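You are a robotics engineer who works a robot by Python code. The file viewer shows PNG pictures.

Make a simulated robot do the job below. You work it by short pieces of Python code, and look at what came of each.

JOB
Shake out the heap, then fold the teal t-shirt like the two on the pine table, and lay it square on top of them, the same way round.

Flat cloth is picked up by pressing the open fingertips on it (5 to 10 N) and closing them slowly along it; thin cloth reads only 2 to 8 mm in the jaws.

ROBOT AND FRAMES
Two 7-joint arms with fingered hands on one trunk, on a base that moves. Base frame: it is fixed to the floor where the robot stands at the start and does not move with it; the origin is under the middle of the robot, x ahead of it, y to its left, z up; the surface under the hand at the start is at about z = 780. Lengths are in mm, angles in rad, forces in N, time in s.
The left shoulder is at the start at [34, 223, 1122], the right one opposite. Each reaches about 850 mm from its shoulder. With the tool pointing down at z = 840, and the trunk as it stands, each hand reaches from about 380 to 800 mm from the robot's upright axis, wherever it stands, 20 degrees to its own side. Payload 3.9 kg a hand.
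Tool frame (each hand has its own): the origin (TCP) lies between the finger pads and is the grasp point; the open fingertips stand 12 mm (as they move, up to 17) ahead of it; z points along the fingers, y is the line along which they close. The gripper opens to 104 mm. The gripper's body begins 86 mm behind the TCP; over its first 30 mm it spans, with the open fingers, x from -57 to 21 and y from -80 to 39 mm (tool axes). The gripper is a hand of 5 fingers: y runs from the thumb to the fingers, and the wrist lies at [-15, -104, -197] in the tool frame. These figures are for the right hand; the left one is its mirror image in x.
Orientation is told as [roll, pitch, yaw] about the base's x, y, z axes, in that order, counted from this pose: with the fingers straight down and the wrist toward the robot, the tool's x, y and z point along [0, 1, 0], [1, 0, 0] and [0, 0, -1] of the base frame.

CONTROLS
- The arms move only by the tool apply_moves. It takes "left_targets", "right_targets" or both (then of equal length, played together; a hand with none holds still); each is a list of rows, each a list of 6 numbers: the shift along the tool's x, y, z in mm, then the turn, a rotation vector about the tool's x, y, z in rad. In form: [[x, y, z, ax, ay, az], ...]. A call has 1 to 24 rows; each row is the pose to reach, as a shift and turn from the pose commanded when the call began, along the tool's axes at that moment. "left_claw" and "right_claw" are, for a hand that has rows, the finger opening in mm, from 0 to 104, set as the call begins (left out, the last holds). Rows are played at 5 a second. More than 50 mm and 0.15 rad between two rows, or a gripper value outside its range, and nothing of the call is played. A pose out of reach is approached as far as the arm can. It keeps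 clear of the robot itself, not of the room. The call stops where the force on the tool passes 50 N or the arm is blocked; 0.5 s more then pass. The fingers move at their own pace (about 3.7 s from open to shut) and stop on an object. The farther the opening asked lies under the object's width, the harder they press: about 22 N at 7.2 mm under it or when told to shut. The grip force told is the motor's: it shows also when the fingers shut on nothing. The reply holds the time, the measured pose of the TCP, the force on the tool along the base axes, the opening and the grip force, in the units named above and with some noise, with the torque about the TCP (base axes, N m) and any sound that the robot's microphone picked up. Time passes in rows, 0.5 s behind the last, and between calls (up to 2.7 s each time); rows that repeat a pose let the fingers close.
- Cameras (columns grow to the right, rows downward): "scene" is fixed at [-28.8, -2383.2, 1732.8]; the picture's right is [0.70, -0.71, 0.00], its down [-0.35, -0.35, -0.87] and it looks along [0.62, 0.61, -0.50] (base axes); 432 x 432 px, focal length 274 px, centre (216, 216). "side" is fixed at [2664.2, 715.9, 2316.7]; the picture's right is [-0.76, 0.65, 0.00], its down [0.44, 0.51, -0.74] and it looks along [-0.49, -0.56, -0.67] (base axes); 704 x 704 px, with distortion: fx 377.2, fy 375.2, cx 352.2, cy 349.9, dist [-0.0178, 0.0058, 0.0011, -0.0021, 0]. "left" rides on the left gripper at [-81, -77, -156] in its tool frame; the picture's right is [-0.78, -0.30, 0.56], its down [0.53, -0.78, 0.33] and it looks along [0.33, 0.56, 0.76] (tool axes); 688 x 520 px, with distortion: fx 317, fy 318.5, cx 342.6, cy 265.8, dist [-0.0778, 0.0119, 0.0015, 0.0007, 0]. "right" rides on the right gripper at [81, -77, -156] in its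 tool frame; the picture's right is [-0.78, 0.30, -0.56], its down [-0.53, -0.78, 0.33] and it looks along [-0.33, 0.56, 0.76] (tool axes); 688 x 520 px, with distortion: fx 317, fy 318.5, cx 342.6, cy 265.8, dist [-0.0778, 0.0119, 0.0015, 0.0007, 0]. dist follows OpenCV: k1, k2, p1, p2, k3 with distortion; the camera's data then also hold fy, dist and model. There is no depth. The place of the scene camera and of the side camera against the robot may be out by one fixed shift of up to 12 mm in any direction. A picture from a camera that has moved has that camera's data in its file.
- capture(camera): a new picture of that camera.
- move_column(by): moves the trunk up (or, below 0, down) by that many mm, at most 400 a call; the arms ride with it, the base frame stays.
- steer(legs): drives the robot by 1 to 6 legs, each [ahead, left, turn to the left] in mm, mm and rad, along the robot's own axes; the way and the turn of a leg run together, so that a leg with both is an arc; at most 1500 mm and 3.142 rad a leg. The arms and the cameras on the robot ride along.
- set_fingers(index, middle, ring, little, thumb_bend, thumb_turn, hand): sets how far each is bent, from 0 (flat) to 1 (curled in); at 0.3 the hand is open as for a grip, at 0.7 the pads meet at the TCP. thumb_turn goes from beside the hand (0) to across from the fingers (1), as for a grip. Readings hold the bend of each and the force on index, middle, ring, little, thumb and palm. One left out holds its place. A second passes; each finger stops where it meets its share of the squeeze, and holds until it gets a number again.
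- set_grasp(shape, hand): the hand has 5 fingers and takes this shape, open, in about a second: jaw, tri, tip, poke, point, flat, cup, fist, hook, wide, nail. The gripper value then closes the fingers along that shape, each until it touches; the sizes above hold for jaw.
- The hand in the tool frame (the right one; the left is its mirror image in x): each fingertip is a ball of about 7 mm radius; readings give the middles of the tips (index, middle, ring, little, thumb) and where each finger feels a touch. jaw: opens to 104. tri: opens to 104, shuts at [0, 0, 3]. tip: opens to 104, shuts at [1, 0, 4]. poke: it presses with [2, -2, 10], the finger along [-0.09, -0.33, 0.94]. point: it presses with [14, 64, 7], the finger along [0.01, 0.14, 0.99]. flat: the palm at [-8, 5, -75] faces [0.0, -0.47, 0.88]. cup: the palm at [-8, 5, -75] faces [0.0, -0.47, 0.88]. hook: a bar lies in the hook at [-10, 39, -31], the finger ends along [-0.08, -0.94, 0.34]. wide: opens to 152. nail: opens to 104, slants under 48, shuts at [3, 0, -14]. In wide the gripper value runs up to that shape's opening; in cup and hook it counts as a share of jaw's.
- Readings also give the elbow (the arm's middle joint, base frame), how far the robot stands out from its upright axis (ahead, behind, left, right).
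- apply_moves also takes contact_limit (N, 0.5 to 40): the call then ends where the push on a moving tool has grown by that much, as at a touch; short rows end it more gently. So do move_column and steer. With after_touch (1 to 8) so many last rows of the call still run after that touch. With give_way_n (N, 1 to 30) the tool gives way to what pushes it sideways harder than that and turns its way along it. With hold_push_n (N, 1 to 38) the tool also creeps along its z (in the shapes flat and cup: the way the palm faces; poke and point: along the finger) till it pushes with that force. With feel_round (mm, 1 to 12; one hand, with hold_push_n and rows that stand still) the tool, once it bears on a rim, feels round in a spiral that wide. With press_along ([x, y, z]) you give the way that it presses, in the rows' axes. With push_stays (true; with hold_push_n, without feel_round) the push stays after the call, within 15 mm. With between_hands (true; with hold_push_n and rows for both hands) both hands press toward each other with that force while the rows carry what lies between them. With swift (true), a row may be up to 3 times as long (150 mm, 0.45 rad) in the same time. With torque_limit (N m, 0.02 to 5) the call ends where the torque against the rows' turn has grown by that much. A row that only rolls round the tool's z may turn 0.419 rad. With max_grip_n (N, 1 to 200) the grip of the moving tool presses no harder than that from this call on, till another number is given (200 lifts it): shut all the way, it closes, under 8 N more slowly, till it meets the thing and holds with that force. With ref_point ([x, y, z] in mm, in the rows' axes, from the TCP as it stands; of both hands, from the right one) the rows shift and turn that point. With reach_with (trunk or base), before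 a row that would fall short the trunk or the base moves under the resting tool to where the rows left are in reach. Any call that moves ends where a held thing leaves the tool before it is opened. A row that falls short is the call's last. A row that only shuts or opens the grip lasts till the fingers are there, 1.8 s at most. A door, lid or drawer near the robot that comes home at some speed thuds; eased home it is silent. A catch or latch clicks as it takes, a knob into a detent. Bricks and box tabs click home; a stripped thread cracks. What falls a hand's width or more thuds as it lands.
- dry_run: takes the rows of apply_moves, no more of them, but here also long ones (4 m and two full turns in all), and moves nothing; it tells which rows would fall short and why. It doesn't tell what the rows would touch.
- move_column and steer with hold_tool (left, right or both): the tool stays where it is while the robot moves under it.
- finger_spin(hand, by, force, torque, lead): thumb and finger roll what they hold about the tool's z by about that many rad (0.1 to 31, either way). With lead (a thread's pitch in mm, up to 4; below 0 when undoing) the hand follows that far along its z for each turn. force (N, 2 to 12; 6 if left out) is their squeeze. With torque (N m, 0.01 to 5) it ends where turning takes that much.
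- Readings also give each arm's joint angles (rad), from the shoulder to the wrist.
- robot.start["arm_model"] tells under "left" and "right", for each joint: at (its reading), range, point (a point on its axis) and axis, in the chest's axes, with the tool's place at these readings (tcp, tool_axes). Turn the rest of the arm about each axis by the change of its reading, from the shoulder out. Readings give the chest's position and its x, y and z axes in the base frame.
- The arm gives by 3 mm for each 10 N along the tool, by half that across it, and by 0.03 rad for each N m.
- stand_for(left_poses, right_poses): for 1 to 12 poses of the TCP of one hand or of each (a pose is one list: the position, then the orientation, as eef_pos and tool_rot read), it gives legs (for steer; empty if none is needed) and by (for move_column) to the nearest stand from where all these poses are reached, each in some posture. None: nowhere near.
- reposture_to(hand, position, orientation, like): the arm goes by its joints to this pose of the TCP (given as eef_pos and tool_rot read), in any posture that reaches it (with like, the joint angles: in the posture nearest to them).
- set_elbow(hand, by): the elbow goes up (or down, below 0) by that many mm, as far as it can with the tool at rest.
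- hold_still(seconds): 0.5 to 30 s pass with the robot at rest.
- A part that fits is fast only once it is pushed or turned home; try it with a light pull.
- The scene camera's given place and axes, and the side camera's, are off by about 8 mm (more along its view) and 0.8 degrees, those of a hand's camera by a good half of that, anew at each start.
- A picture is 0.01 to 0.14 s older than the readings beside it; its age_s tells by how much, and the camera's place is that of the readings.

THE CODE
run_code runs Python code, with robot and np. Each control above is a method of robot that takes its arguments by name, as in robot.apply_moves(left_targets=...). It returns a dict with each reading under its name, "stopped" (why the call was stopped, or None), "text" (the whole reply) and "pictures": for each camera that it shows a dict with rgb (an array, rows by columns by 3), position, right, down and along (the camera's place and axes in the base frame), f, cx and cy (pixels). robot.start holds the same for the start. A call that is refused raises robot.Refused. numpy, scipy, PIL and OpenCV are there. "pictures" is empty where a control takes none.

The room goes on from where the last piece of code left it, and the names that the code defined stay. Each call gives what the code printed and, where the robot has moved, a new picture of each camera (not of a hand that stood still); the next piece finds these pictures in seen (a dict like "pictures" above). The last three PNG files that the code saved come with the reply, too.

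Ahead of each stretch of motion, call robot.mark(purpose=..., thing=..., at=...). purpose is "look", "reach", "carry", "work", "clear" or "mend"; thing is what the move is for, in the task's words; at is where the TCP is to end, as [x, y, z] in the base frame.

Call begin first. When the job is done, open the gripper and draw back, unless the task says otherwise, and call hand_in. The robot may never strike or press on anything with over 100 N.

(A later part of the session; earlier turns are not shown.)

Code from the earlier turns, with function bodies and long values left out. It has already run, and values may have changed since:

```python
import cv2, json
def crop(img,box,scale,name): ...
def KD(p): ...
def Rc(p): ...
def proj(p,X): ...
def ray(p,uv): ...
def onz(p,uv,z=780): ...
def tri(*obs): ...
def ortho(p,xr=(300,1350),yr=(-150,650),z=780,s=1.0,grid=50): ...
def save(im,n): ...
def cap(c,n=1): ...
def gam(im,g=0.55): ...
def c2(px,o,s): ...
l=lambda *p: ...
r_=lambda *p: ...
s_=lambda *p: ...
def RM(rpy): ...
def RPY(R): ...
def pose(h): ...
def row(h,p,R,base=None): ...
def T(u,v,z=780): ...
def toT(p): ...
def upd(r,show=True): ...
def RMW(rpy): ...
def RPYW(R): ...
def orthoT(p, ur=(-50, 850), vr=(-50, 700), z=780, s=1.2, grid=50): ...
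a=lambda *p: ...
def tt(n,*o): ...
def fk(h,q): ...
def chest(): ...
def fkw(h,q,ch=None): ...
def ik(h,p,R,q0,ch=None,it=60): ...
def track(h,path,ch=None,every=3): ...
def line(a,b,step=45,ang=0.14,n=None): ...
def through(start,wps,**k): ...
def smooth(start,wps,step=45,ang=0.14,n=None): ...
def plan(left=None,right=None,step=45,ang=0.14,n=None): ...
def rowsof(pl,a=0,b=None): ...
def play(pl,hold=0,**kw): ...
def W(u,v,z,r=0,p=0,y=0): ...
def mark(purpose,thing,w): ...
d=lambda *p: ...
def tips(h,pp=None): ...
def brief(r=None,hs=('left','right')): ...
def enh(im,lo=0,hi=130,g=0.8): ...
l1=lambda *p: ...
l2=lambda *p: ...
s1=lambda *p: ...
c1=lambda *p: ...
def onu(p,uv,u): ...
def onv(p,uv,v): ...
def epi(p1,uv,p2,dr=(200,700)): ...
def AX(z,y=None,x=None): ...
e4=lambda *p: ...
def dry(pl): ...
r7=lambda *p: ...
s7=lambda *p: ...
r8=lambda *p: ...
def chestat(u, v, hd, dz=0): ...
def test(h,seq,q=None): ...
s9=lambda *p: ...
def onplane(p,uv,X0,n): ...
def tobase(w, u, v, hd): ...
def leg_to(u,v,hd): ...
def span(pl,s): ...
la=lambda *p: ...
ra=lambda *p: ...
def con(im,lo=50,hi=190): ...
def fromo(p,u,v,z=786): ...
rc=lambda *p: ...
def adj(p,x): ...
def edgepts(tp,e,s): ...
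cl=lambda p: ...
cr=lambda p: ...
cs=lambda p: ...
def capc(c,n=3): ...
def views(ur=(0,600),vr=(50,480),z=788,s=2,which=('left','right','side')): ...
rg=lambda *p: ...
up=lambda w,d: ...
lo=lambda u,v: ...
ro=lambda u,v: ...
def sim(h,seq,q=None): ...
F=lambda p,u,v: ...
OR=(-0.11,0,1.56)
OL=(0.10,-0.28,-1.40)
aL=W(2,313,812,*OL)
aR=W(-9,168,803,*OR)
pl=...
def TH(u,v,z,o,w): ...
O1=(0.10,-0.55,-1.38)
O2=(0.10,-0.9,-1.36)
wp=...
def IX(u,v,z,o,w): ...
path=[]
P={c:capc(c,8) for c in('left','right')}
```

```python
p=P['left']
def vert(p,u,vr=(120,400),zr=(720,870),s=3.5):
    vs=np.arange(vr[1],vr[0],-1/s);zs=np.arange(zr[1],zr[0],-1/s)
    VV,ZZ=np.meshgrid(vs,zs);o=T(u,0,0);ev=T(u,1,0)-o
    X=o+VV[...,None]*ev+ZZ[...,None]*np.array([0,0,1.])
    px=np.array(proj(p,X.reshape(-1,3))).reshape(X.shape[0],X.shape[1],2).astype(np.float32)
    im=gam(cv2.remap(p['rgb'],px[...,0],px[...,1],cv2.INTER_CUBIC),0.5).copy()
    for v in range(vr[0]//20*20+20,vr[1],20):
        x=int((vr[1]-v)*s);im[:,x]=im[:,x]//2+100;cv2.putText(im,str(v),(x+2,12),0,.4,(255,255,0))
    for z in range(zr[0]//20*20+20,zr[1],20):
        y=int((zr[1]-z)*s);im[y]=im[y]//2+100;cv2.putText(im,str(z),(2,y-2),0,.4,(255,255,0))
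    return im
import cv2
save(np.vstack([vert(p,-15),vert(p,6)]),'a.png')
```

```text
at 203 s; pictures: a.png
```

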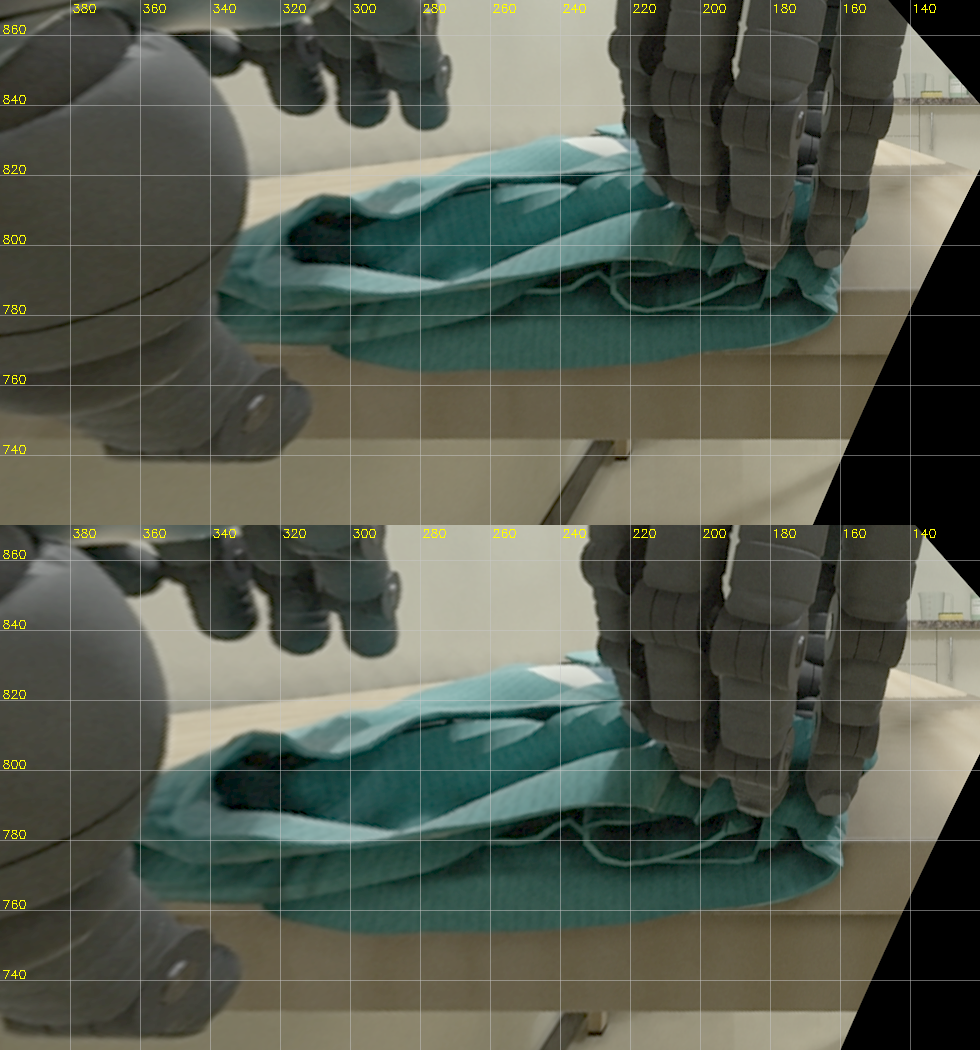

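```python
O2=(0.10,-0.97,-1.36);wo=88
wp=[TH(-36,291,755,O2,wo),TH(-11,291,753,O2,wo),TH(-8,291,772,O2,wo),TH(-6,291,793,O2,wo),TH(8,291,799,O2,wo)]
for w in wp: print(toT(w[0]).round(), 'index',toT(w[0]+w[1]@np.array([-6,51,4])).round())
pl={'left':line(pose('left'),wp[0],n=2)+line(wp[0],wp[1],n=2)+[wp[2],wp[3],wp[4]]}
mark('mend','folded teal t-shirt',wp[-1])
if dry(pl): play(pl,left_claw=wo)
P={c:capc(c,8) for c in('left','right')}
crop(gam(P['left']['rgb'],0.5),(250,160,660,520),2.4,'a.png')
save(np.vstack([vert(P['left'],-15),vert(P['left'],6)]),'b.png')
print([toT(x).round() for x in tips('left')])
```

```text
[ -9. 296. 799.] index [ 24. 298. 838.]
[ 16. 296. 797.] index [ 49. 298. 836.]
[ 19. 296. 816.] index [ 52. 298. 855.]
[ 21. 296. 837.] index [ 54. 298. 876.]
[ 35. 296. 843.] index [ 68. 298. 882.]
7 rows: ['every row is in reach']
t 204.8 base [ 291.7 -214.3] -0.055 chest [ 287.2 -219.4 1124.8]
left [ 35.1 295.7 842.2] [ 0.1  -0.96 -1.36] F [0.2, -0.1, 0.2] w 89.1 0.1 [0.1, 0.0, 0.0, 0.1, 0.0, 0.1] elb [-155.  -56.  911.] q [ 0.44  0.8  -0.26  1.2   2.47 -1.31 -1.73]
right [ -9.  167.8 803.4] [-0.11 -0.    1.56] F [-0.1, 0.2, 0.1] w 0.0 21.8 [0.0, 0.1, 0.0, 0.0, 0.0, 0.0] elb [ 394.   94. 1021.] q [ 1.31 -0.37 -1.58  1.09  1.23 -0.87 -0.18]
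[array([ 68., 297., 882.]), array([ 63., 314., 882.]), array([ 56., 328., 886.]), array([ 39., 337., 896.]), array([  8., 290., 798.])]
at 205 s; pictures: scene, left, side, a.png, b.png
```

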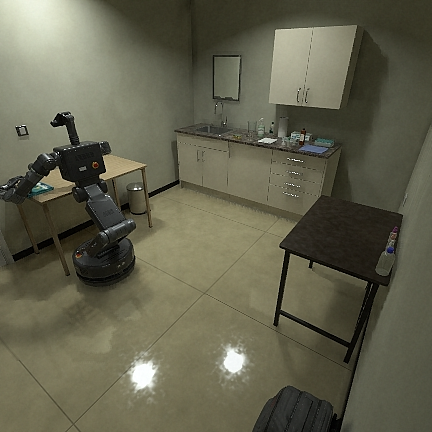

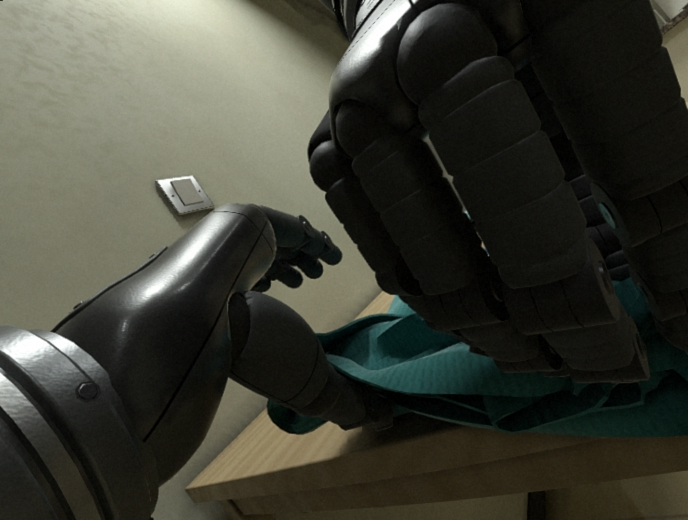

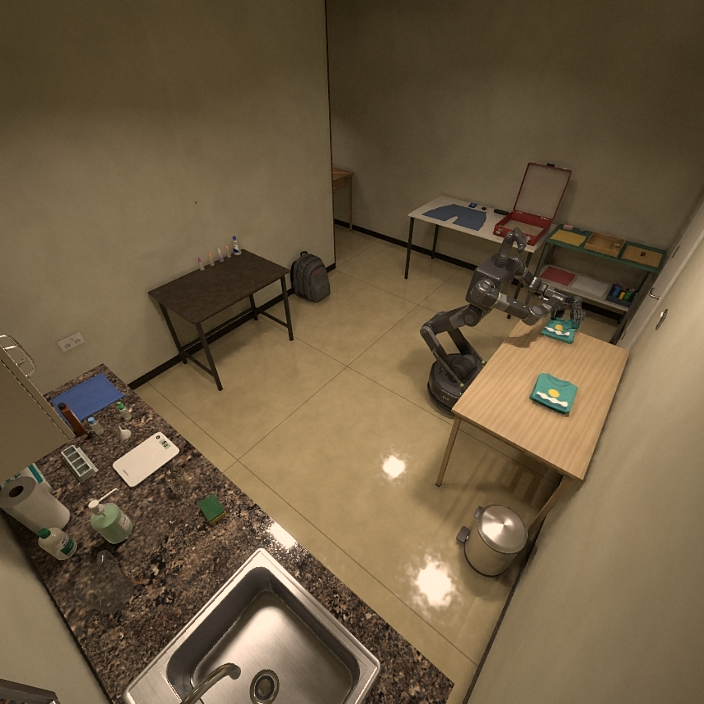

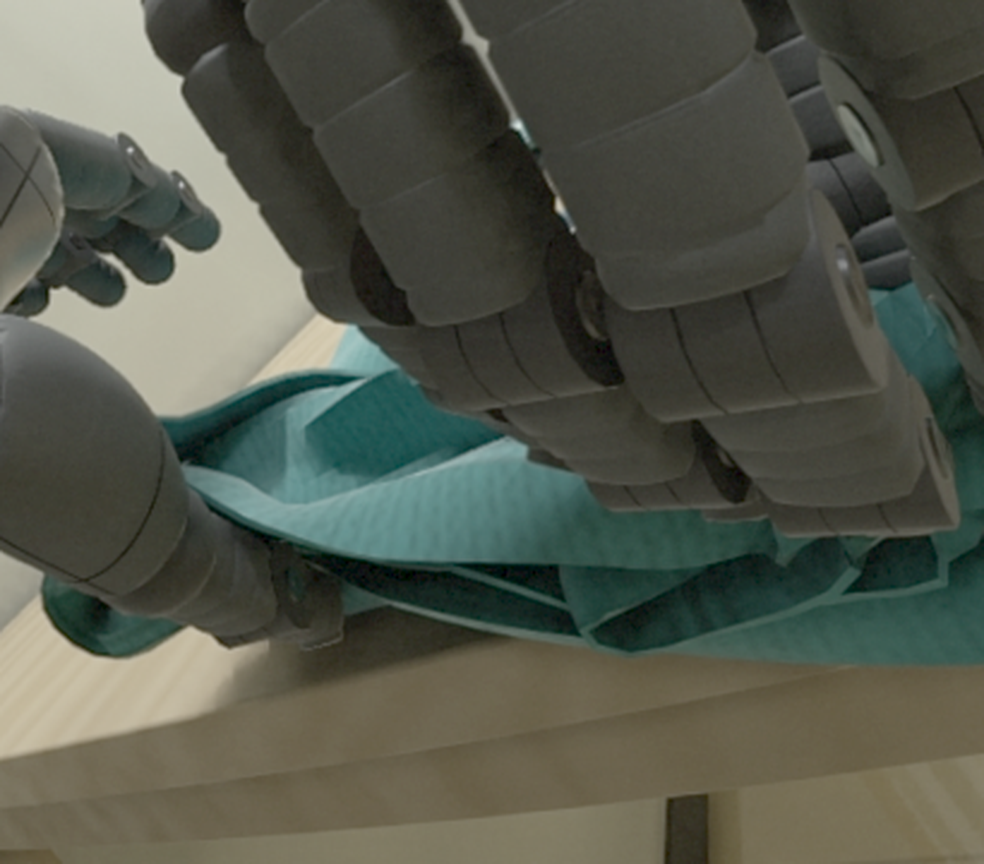

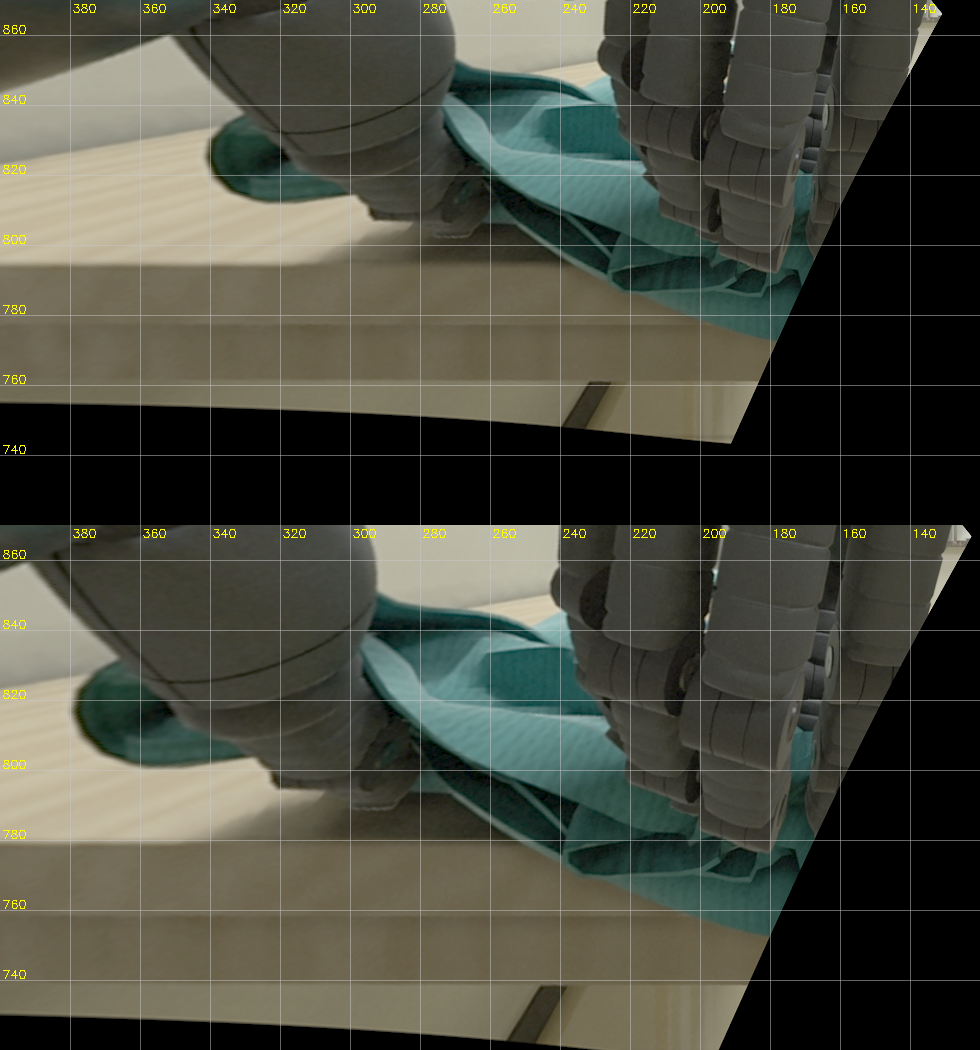

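```python
path=[TH(9,291,801,O2,max(4,88-5.6*(k+1))) for k in range(1,16)]
path+= [path[-1]]*3
mark('mend','folded teal t-shirt',path[-1])
if dry({'left':path}): play({'left':path},left_claw=0)
print([toT(x).round() for x in tips('left')])
P={c:capc(c,6) for c in('left',)}
crop(gam(P['left']['rgb'],0.5),(250,160,660,520),2.4,'b.png')
mark('carry','folded teal t-shirt',W(40,298,875))
pl=plan(left=[W(15,297,835,0.1,-0.85,-1.37),W(40,299,878,0.1,-0.62,-1.39)],right=[W(-3,168,830,*OR),W(22,169,875,*OR)],step=20,ang=0.09)
if dry(pl): play(pl)
P={c:capc(c,6) for c in('left','right','scene')}
crop(gam(P['left']['rgb'],0.5),(250,160,660,520),2.4,'a.png')
crop(gam(P['scene']['rgb'],0.7),(10,160,80,205),14,'c.png')
```

```text
18 rows: ['every row is in reach']
t 209.2 base [ 291.7 -214.3] -0.055 chest [ 286.9 -219.3 1124.8]
left [ 12.9 291.2 810. ] [ 0.1  -0.97 -1.36] F [0.6, 0.0, 0.6] w 0.0 22.4 [0.0, 0.0, 0.1, 0.1, 0.0, 0.0] elb [-148.  -52.  906.] q [ 0.45  0.77 -0.26  1.05  2.46 -1.42 -1.82]
right [ -9.2 167.8 803.4] [-0.11 -0.    1.56] F [-0.1, 0.1, 0.3] w 0.0 21.8 [0.0, 0.1, 0.1, 0.0, 0.0, 0.0] elb [ 394.   94. 1021.] q [ 1.31 -0.37 -1.58  1.09  1.23 -0.87 -0.18]
[array([ 22., 286., 812.]), array([ 16., 304., 812.]), array([  5., 316., 812.]), array([ -7., 328., 821.]), array([  8., 291., 797.])]
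4 rows: ['every row is in reach']
t 210.5 base [ 291.7 -214.3] -0.055 chest [ 287.4 -218.9 1124. ]
left [ 39.1 299.3 878.4] [ 0.1  -0.62 -1.39] F [0.6, -1.0, -0.3] w 0.0 22.5 [0.0, 0.1, 0.0, 0.0, 0.0, 0.0] elb [-190.  -44.  962.] q [ 0.58  0.97 -0.4   1.44  2.24 -1.18 -1.43]
right [ 22.8 168.9 874.7] [-0.11 -0.    1.56] F [-0.5, 0.1, -0.8] w 0.0 21.9 [0.0, 0.0, 0.0, 0.0, 0.0, 0.0] elb [ 429.  116. 1056.] q [ 1.44 -0.26 -1.49  1.31  1.28 -0.99 -0.09]
at 211 s; pictures: scene, right, left, side, b.png, a.png, c.png
```

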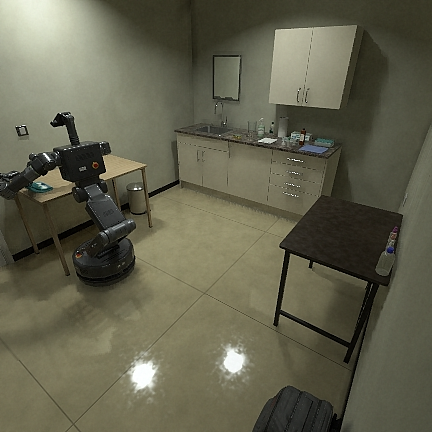

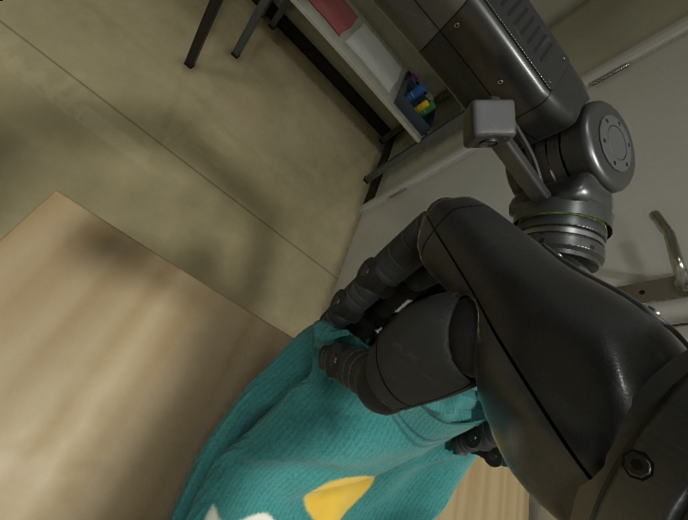

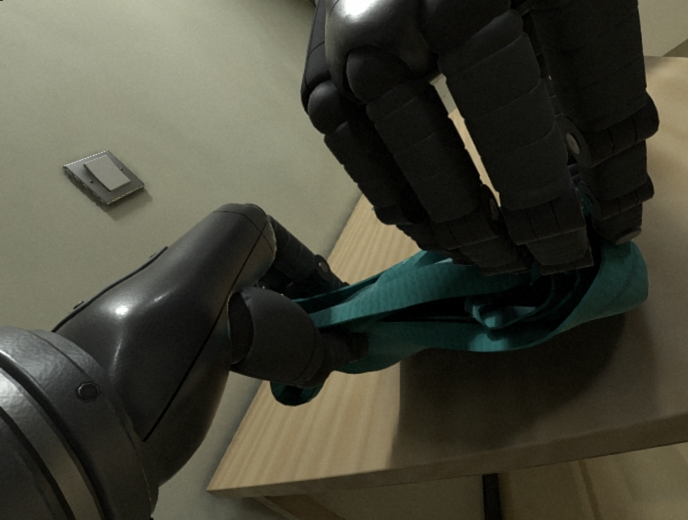

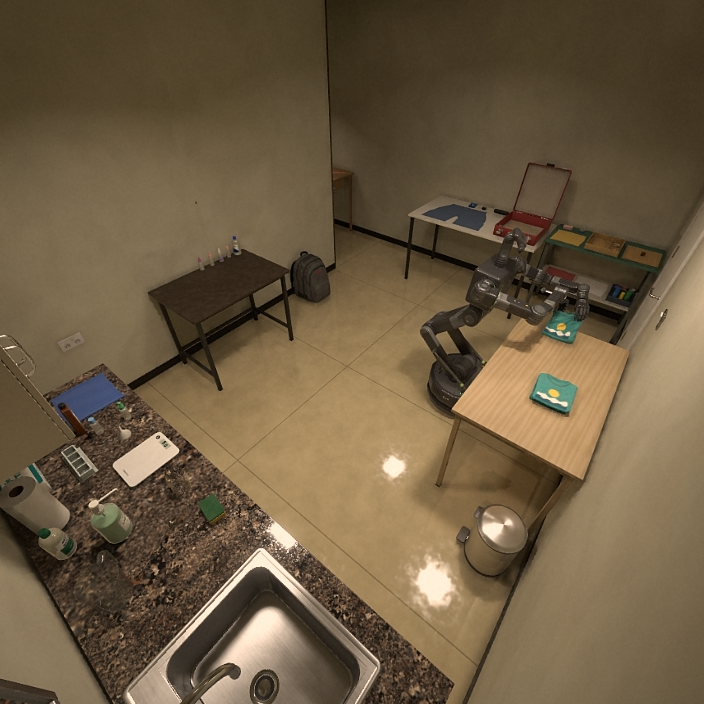

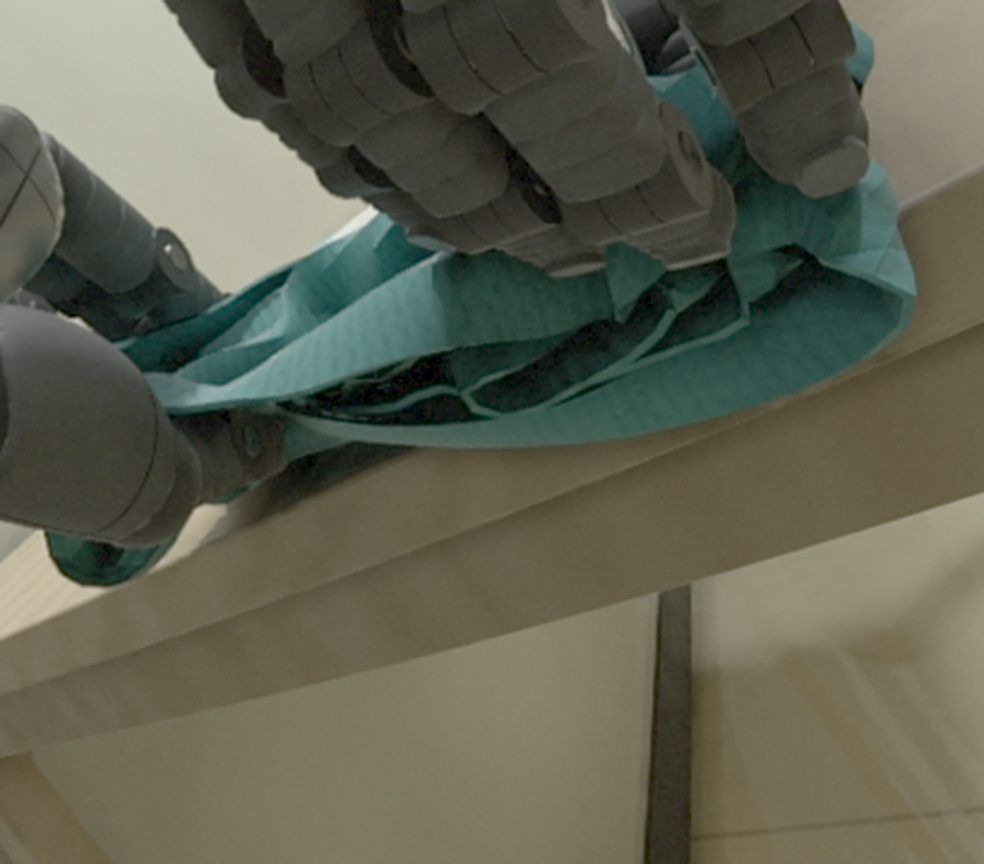

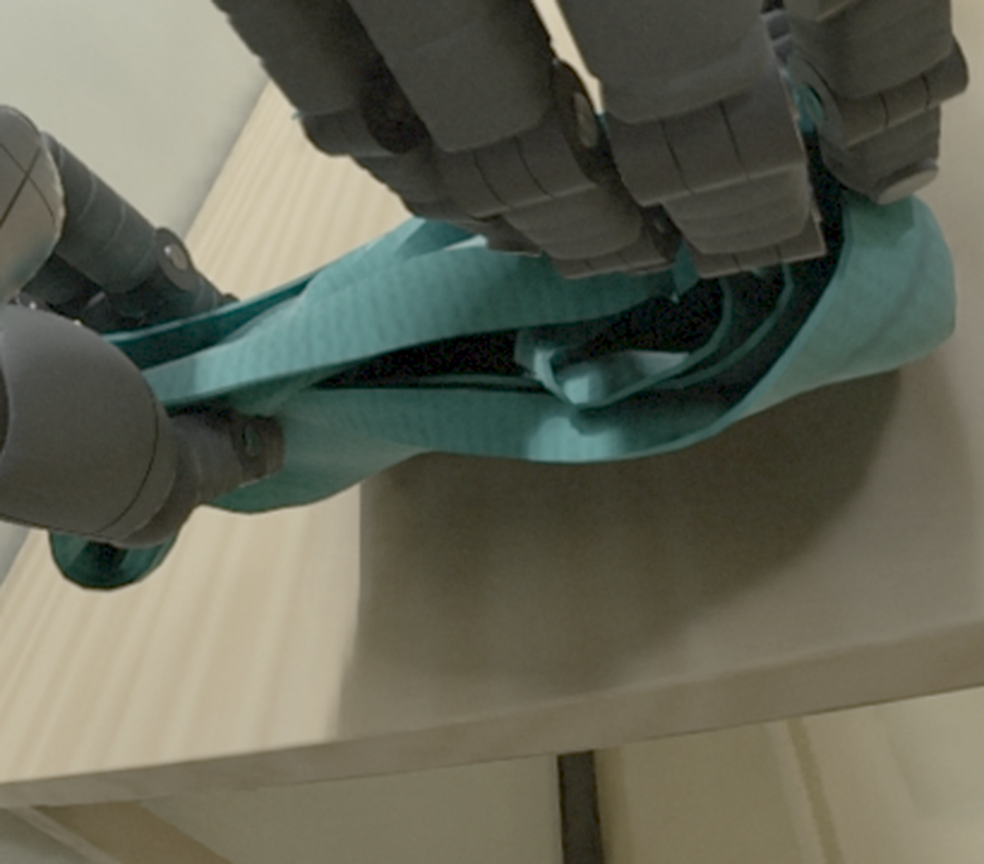

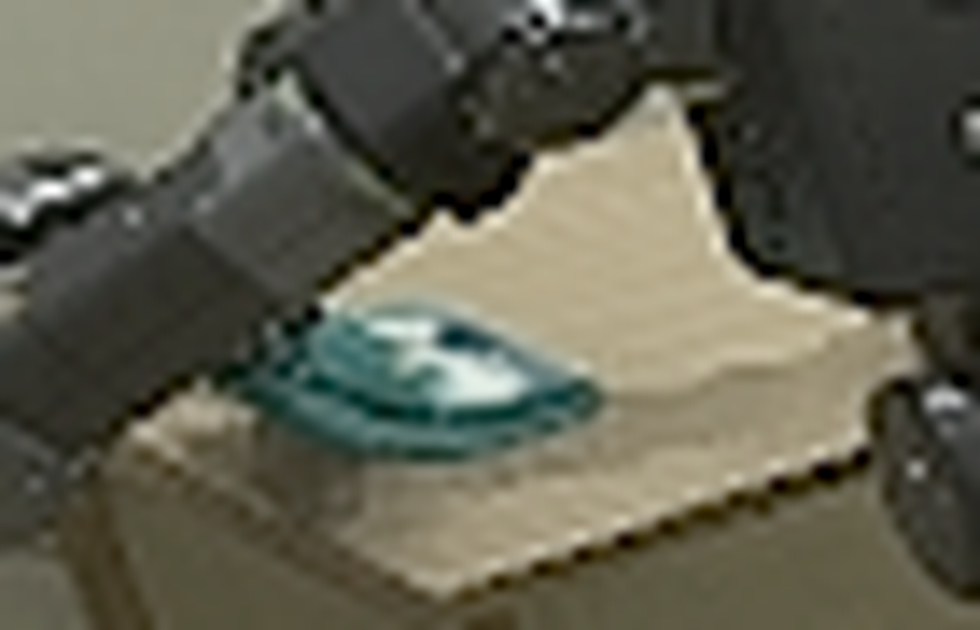

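```python
B2=(735,-185,-0.08)
OLh=(0.13,-0.25,-1.36);ORh=(-0.11,0,1.60)
hL=W(778,446,1068,*OLh);hR=W(780,317,1088,*ORh)
hL0,hR0=tobase(hL,*B2),tobase(hR,*B2)
print(toT(hL0[0]),toT(hR0[0]))
mark('carry','folded teal t-shirt',hL0)
pl=plan(left=[W(100,301,950,0.1,-0.45,-1.39),W(175,304,1000,0.11,-0.32,-1.38),W(238,332,1045,0.12,-0.27,-1.36),hL0],
        right=[W(88,171,956,*OR),W(171,174,1015,*OR),W(238,202,1064,-0.11,0,1.59),hR0],step=26,ang=0.1)
d=[np.linalg.norm(a[0]-b[0]) for a,b in zip(pl['left'],pl['right'])];print(np.round(d))
if dry(pl): play(pl)
P={c:capc(c,6) for c in('left','right','scene','side')}
crop(gam(P['side']['rgb'],0.7),(525,290,625,420),8,'c.png')
save(np.hstack([gam(P['left']['rgb'],0.7),gam(P['right']['rgb'],0.7)]),'raw.png')
```

```text
[ 318.8  417.6 1068. ] [ 324.1  288.7 1088. ]
[131. 131. 131. 131. 131. 131. 131. 132. 132. 133. 133. 134. 134. 133.
 132. 132. 131.]
17 rows: ['every row is in reach']
t 215.4 base [ 291.7 -214.3] -0.055 chest [ 290.4 -217.5 1124.4]
left [ 319.9  416.5 1067.7] [ 0.13 -0.25 -1.34] F [0.3, 0.2, -0.6] w 0.0 21.8 [0.0, 0.0, 0.0, 0.1, 0.1, 0.0] elb [   9.  154. 1099.] q [ 1.54  0.29 -0.91  1.1   1.54 -1.24 -0.61]
right [ 325.4  288.1 1087.5] [-0.11  0.    1.63] F [-0.4, 0.5, 0.0] w 0.0 22.8 [0.0, 0.1, 0.0, 0.0, 0.0, 0.1] elb [ 643.  106. 1167.] q [ 1.78  0.4  -1.23  1.37  1.93 -1.4  -0.68]
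at 216 s; pictures: scene, right, left, side, c.png, raw.png
```

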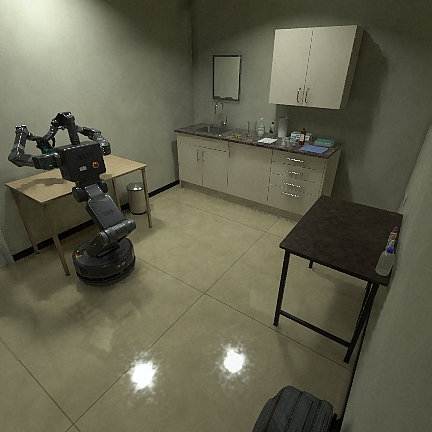

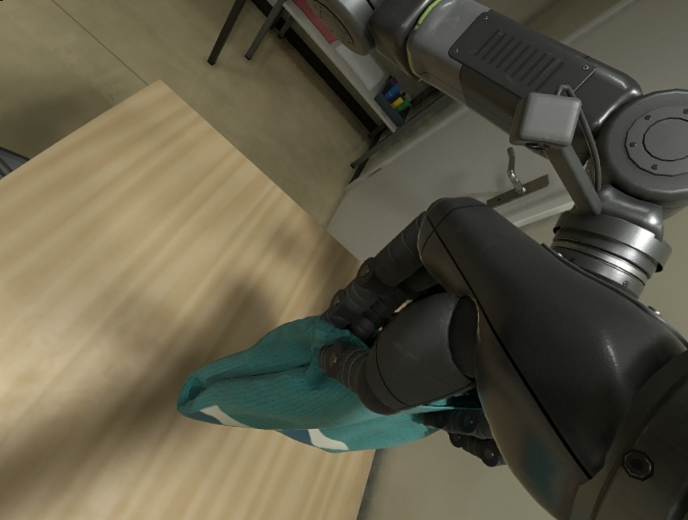

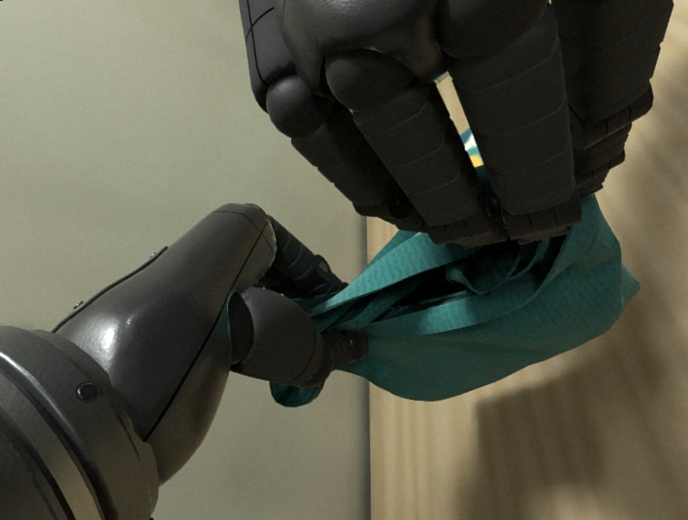

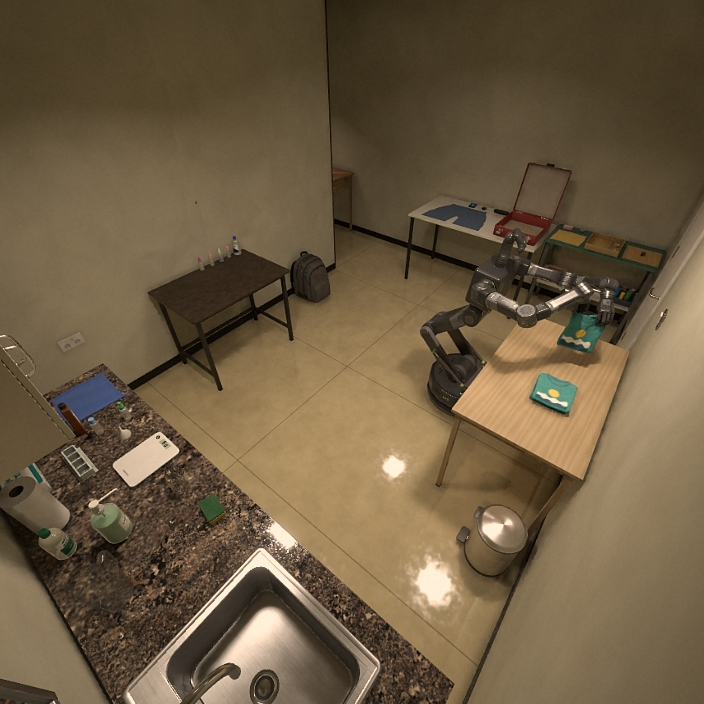

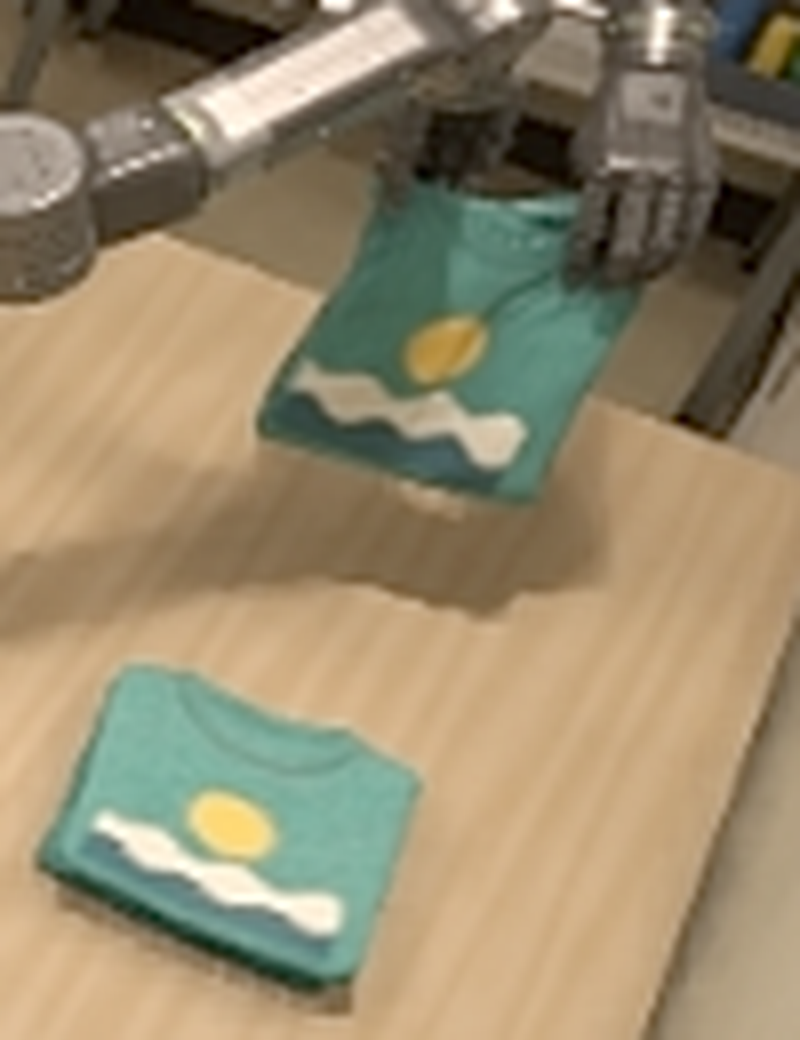

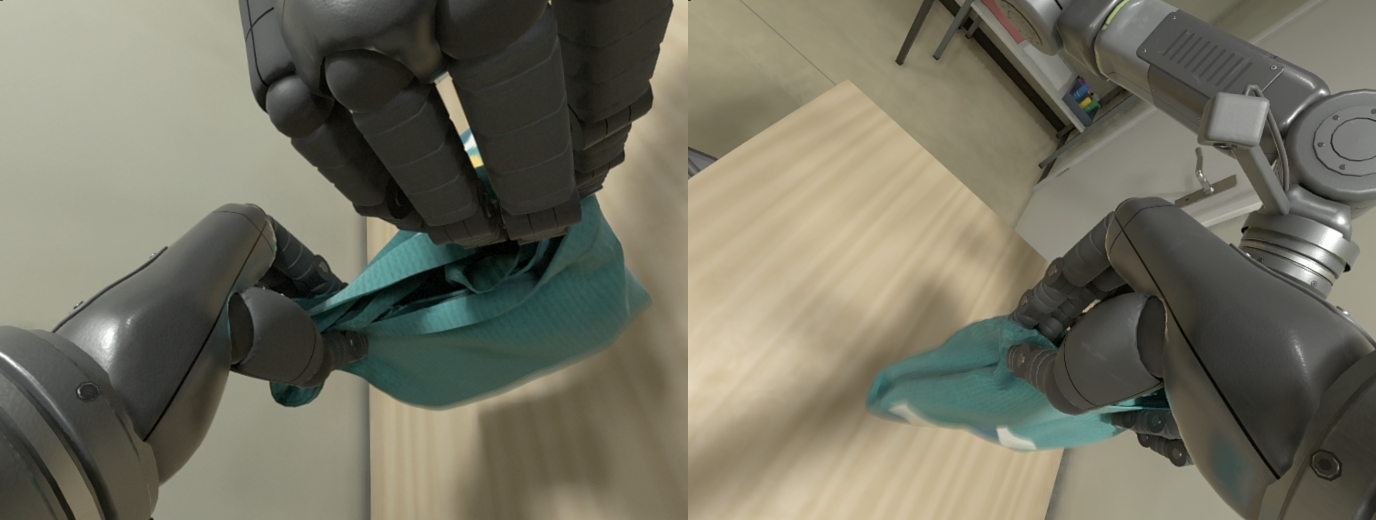

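```python
P={c:capc(c,4) for c in('left','right','side')}
save(vert(P['side'],335,vr=(220,520),zr=(820,1120),s=2.6),'a.png')
save(gam(P['right']['rgb'],0.7),'b.png')
save(gam(P['left']['rgb'],0.7),'c.png')
```

```text
at 216 s; pictures: a.png, b.png, c.png
```

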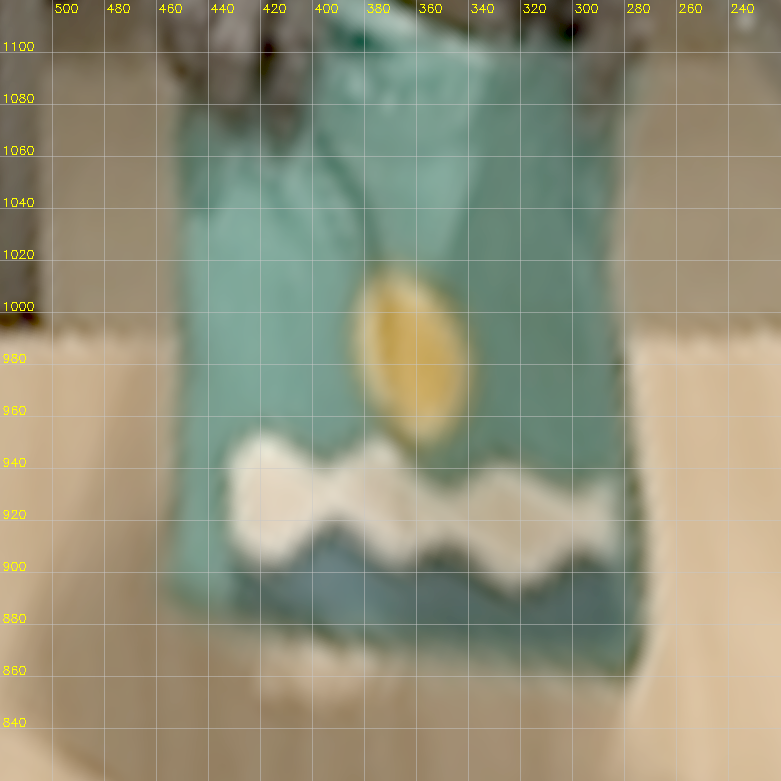

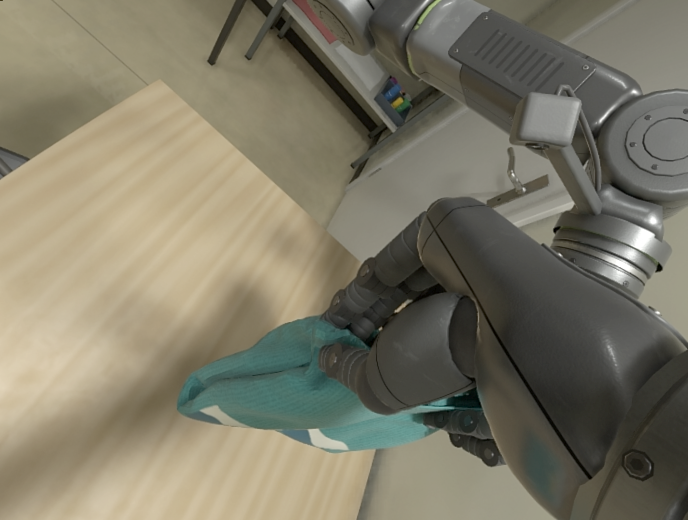

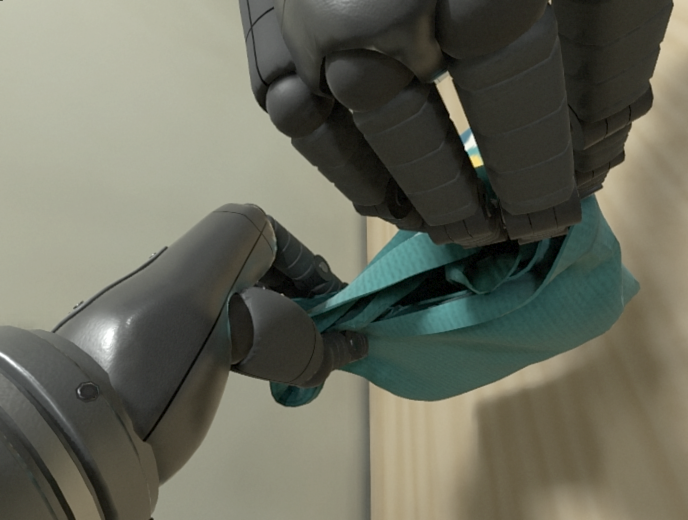

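```python
tt('near bottom',(P['right'],(179,408)),(P['side'],tuple(proj(P['side'],T(335,275,860)))))
mark('carry','folded teal t-shirt',hL)
r=upd(robot.steer(legs=[leg_to(*B2)]));print(r['stopped'],[l for l in r['text'].split('\n') if 'cut' in l or 'bump' in l or 'sound' in l])
P={c:capc(c,6) for c in('left','right','side')}
crop(gam(P['side']['rgb'],0.7),(520,320,620,430),8,'c.png')
save(np.hstack([gam(P['left']['rgb'],0.7),gam(P['right']['rgb'],0.7)]),'raw.png')
```

```text
near bottom [388.8 279.3 898.3] [1.7, 1.7]
t 219.1 base [ 732.4 -188.2] -0.078 chest [ 735.  -188.1 1124.4]
left [ 778.4  445.2 1067.7] [ 0.13 -0.25 -1.36] F [0.3, 0.3, -0.6] w 0.0 21.7 [0.0, 0.0, 0.0, 0.0, 0.0, 0.0] elb [ 463.  190. 1100.] q [ 1.55  0.29 -0.91  1.1   1.55 -1.25 -0.61]
right [ 781.5  316.6 1087.5] [-0.11  0.    1.6 ] F [-0.1, 0.3, 0.0] w 0.0 21.7 [0.1, 0.0, 0.0, 0.1, 0.0, 0.1] elb [1093.  126. 1167.] q [ 1.78  0.4  -1.23  1.37  1.93 -1.4  -0.68]
None []
at 220 s; pictures: scene, right, left, side, c.png, raw.png
```

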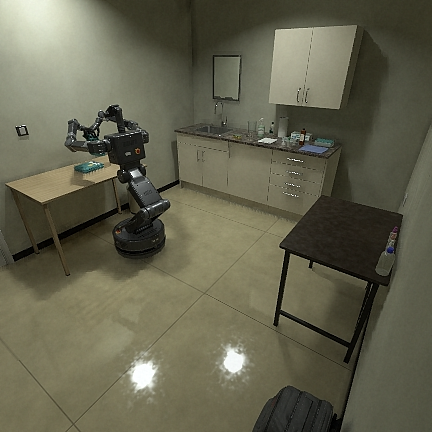

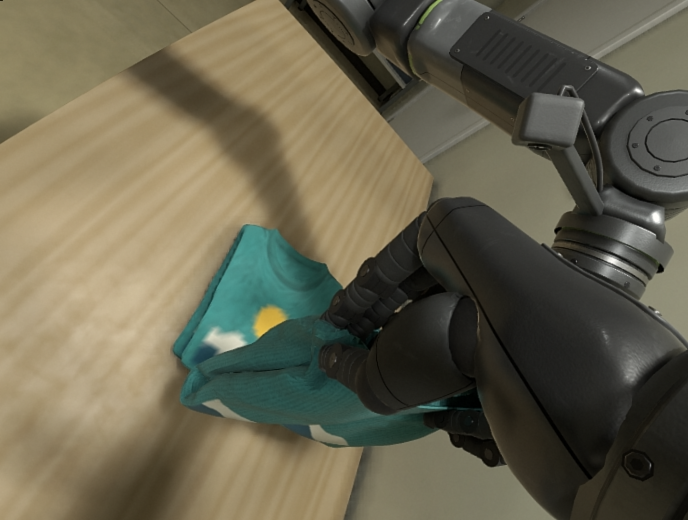

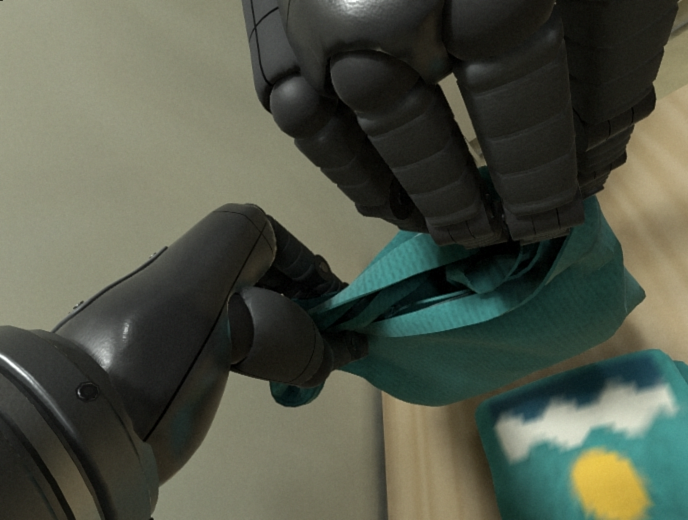

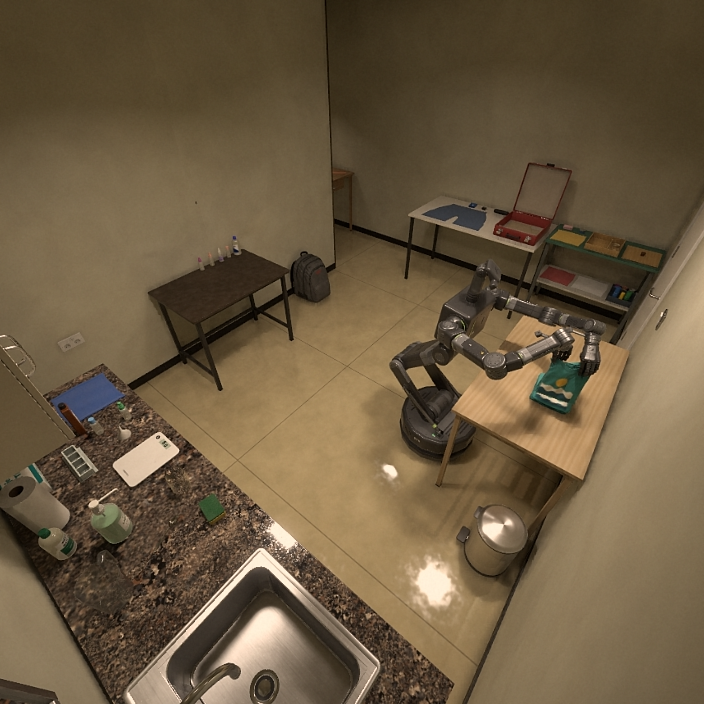

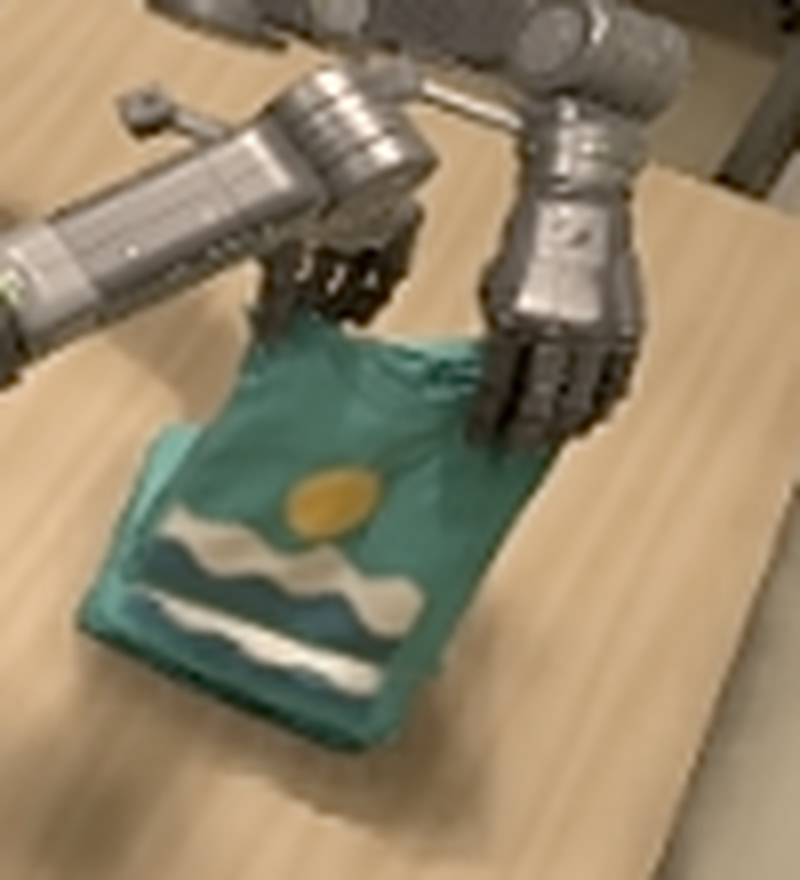

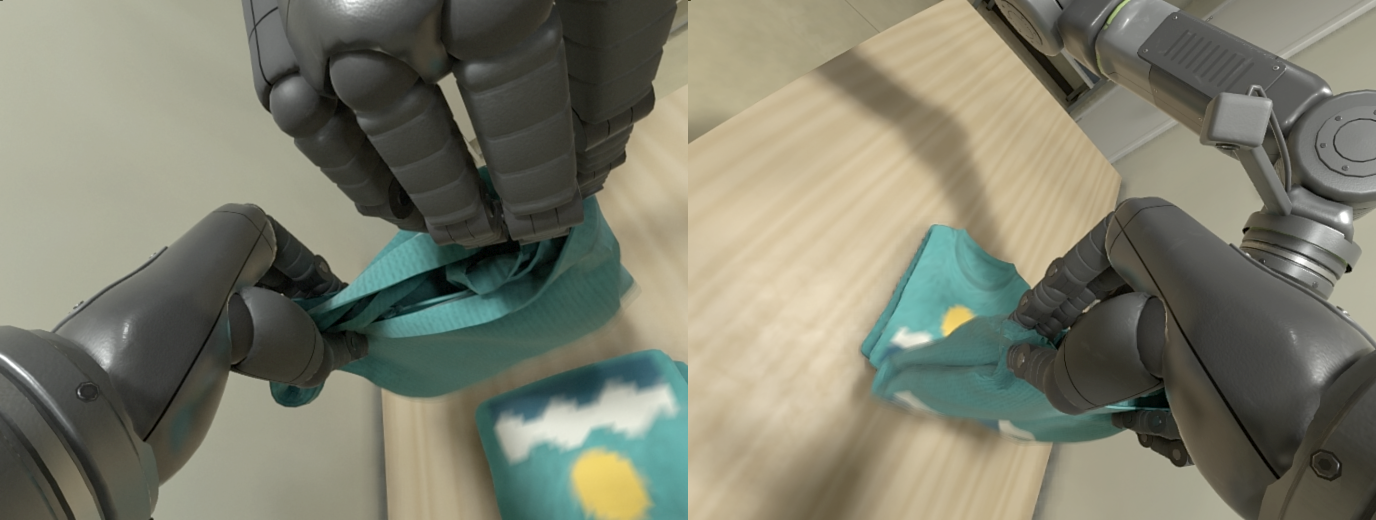

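```python
P={c:capc(c,4) for c in('left','right','side')}
save(np.hstack([orthoT(P['right'],ur=(500,900),vr=(220,540),z=823,s=2),orthoT(P['left'],ur=(500,900),vr=(220,540),z=823,s=2)]),'a.png')
crop(gam(P['right']['rgb'],0.7),(150,210,450,460),3.4,'b.png')
crop(gam(P['left']['rgb'],0.7),(380,220,688,520),3.2,'c.png')
for c in P: print(c,toT(np.array(P[c]['position'])))
```

```text
left [ 688.1  326.  1190.6]
right [ 856.4  228.4 1227.4]
side [2403.3  378.  2308.7]
at 221 s; pictures: a.png, b.png, c.png
```

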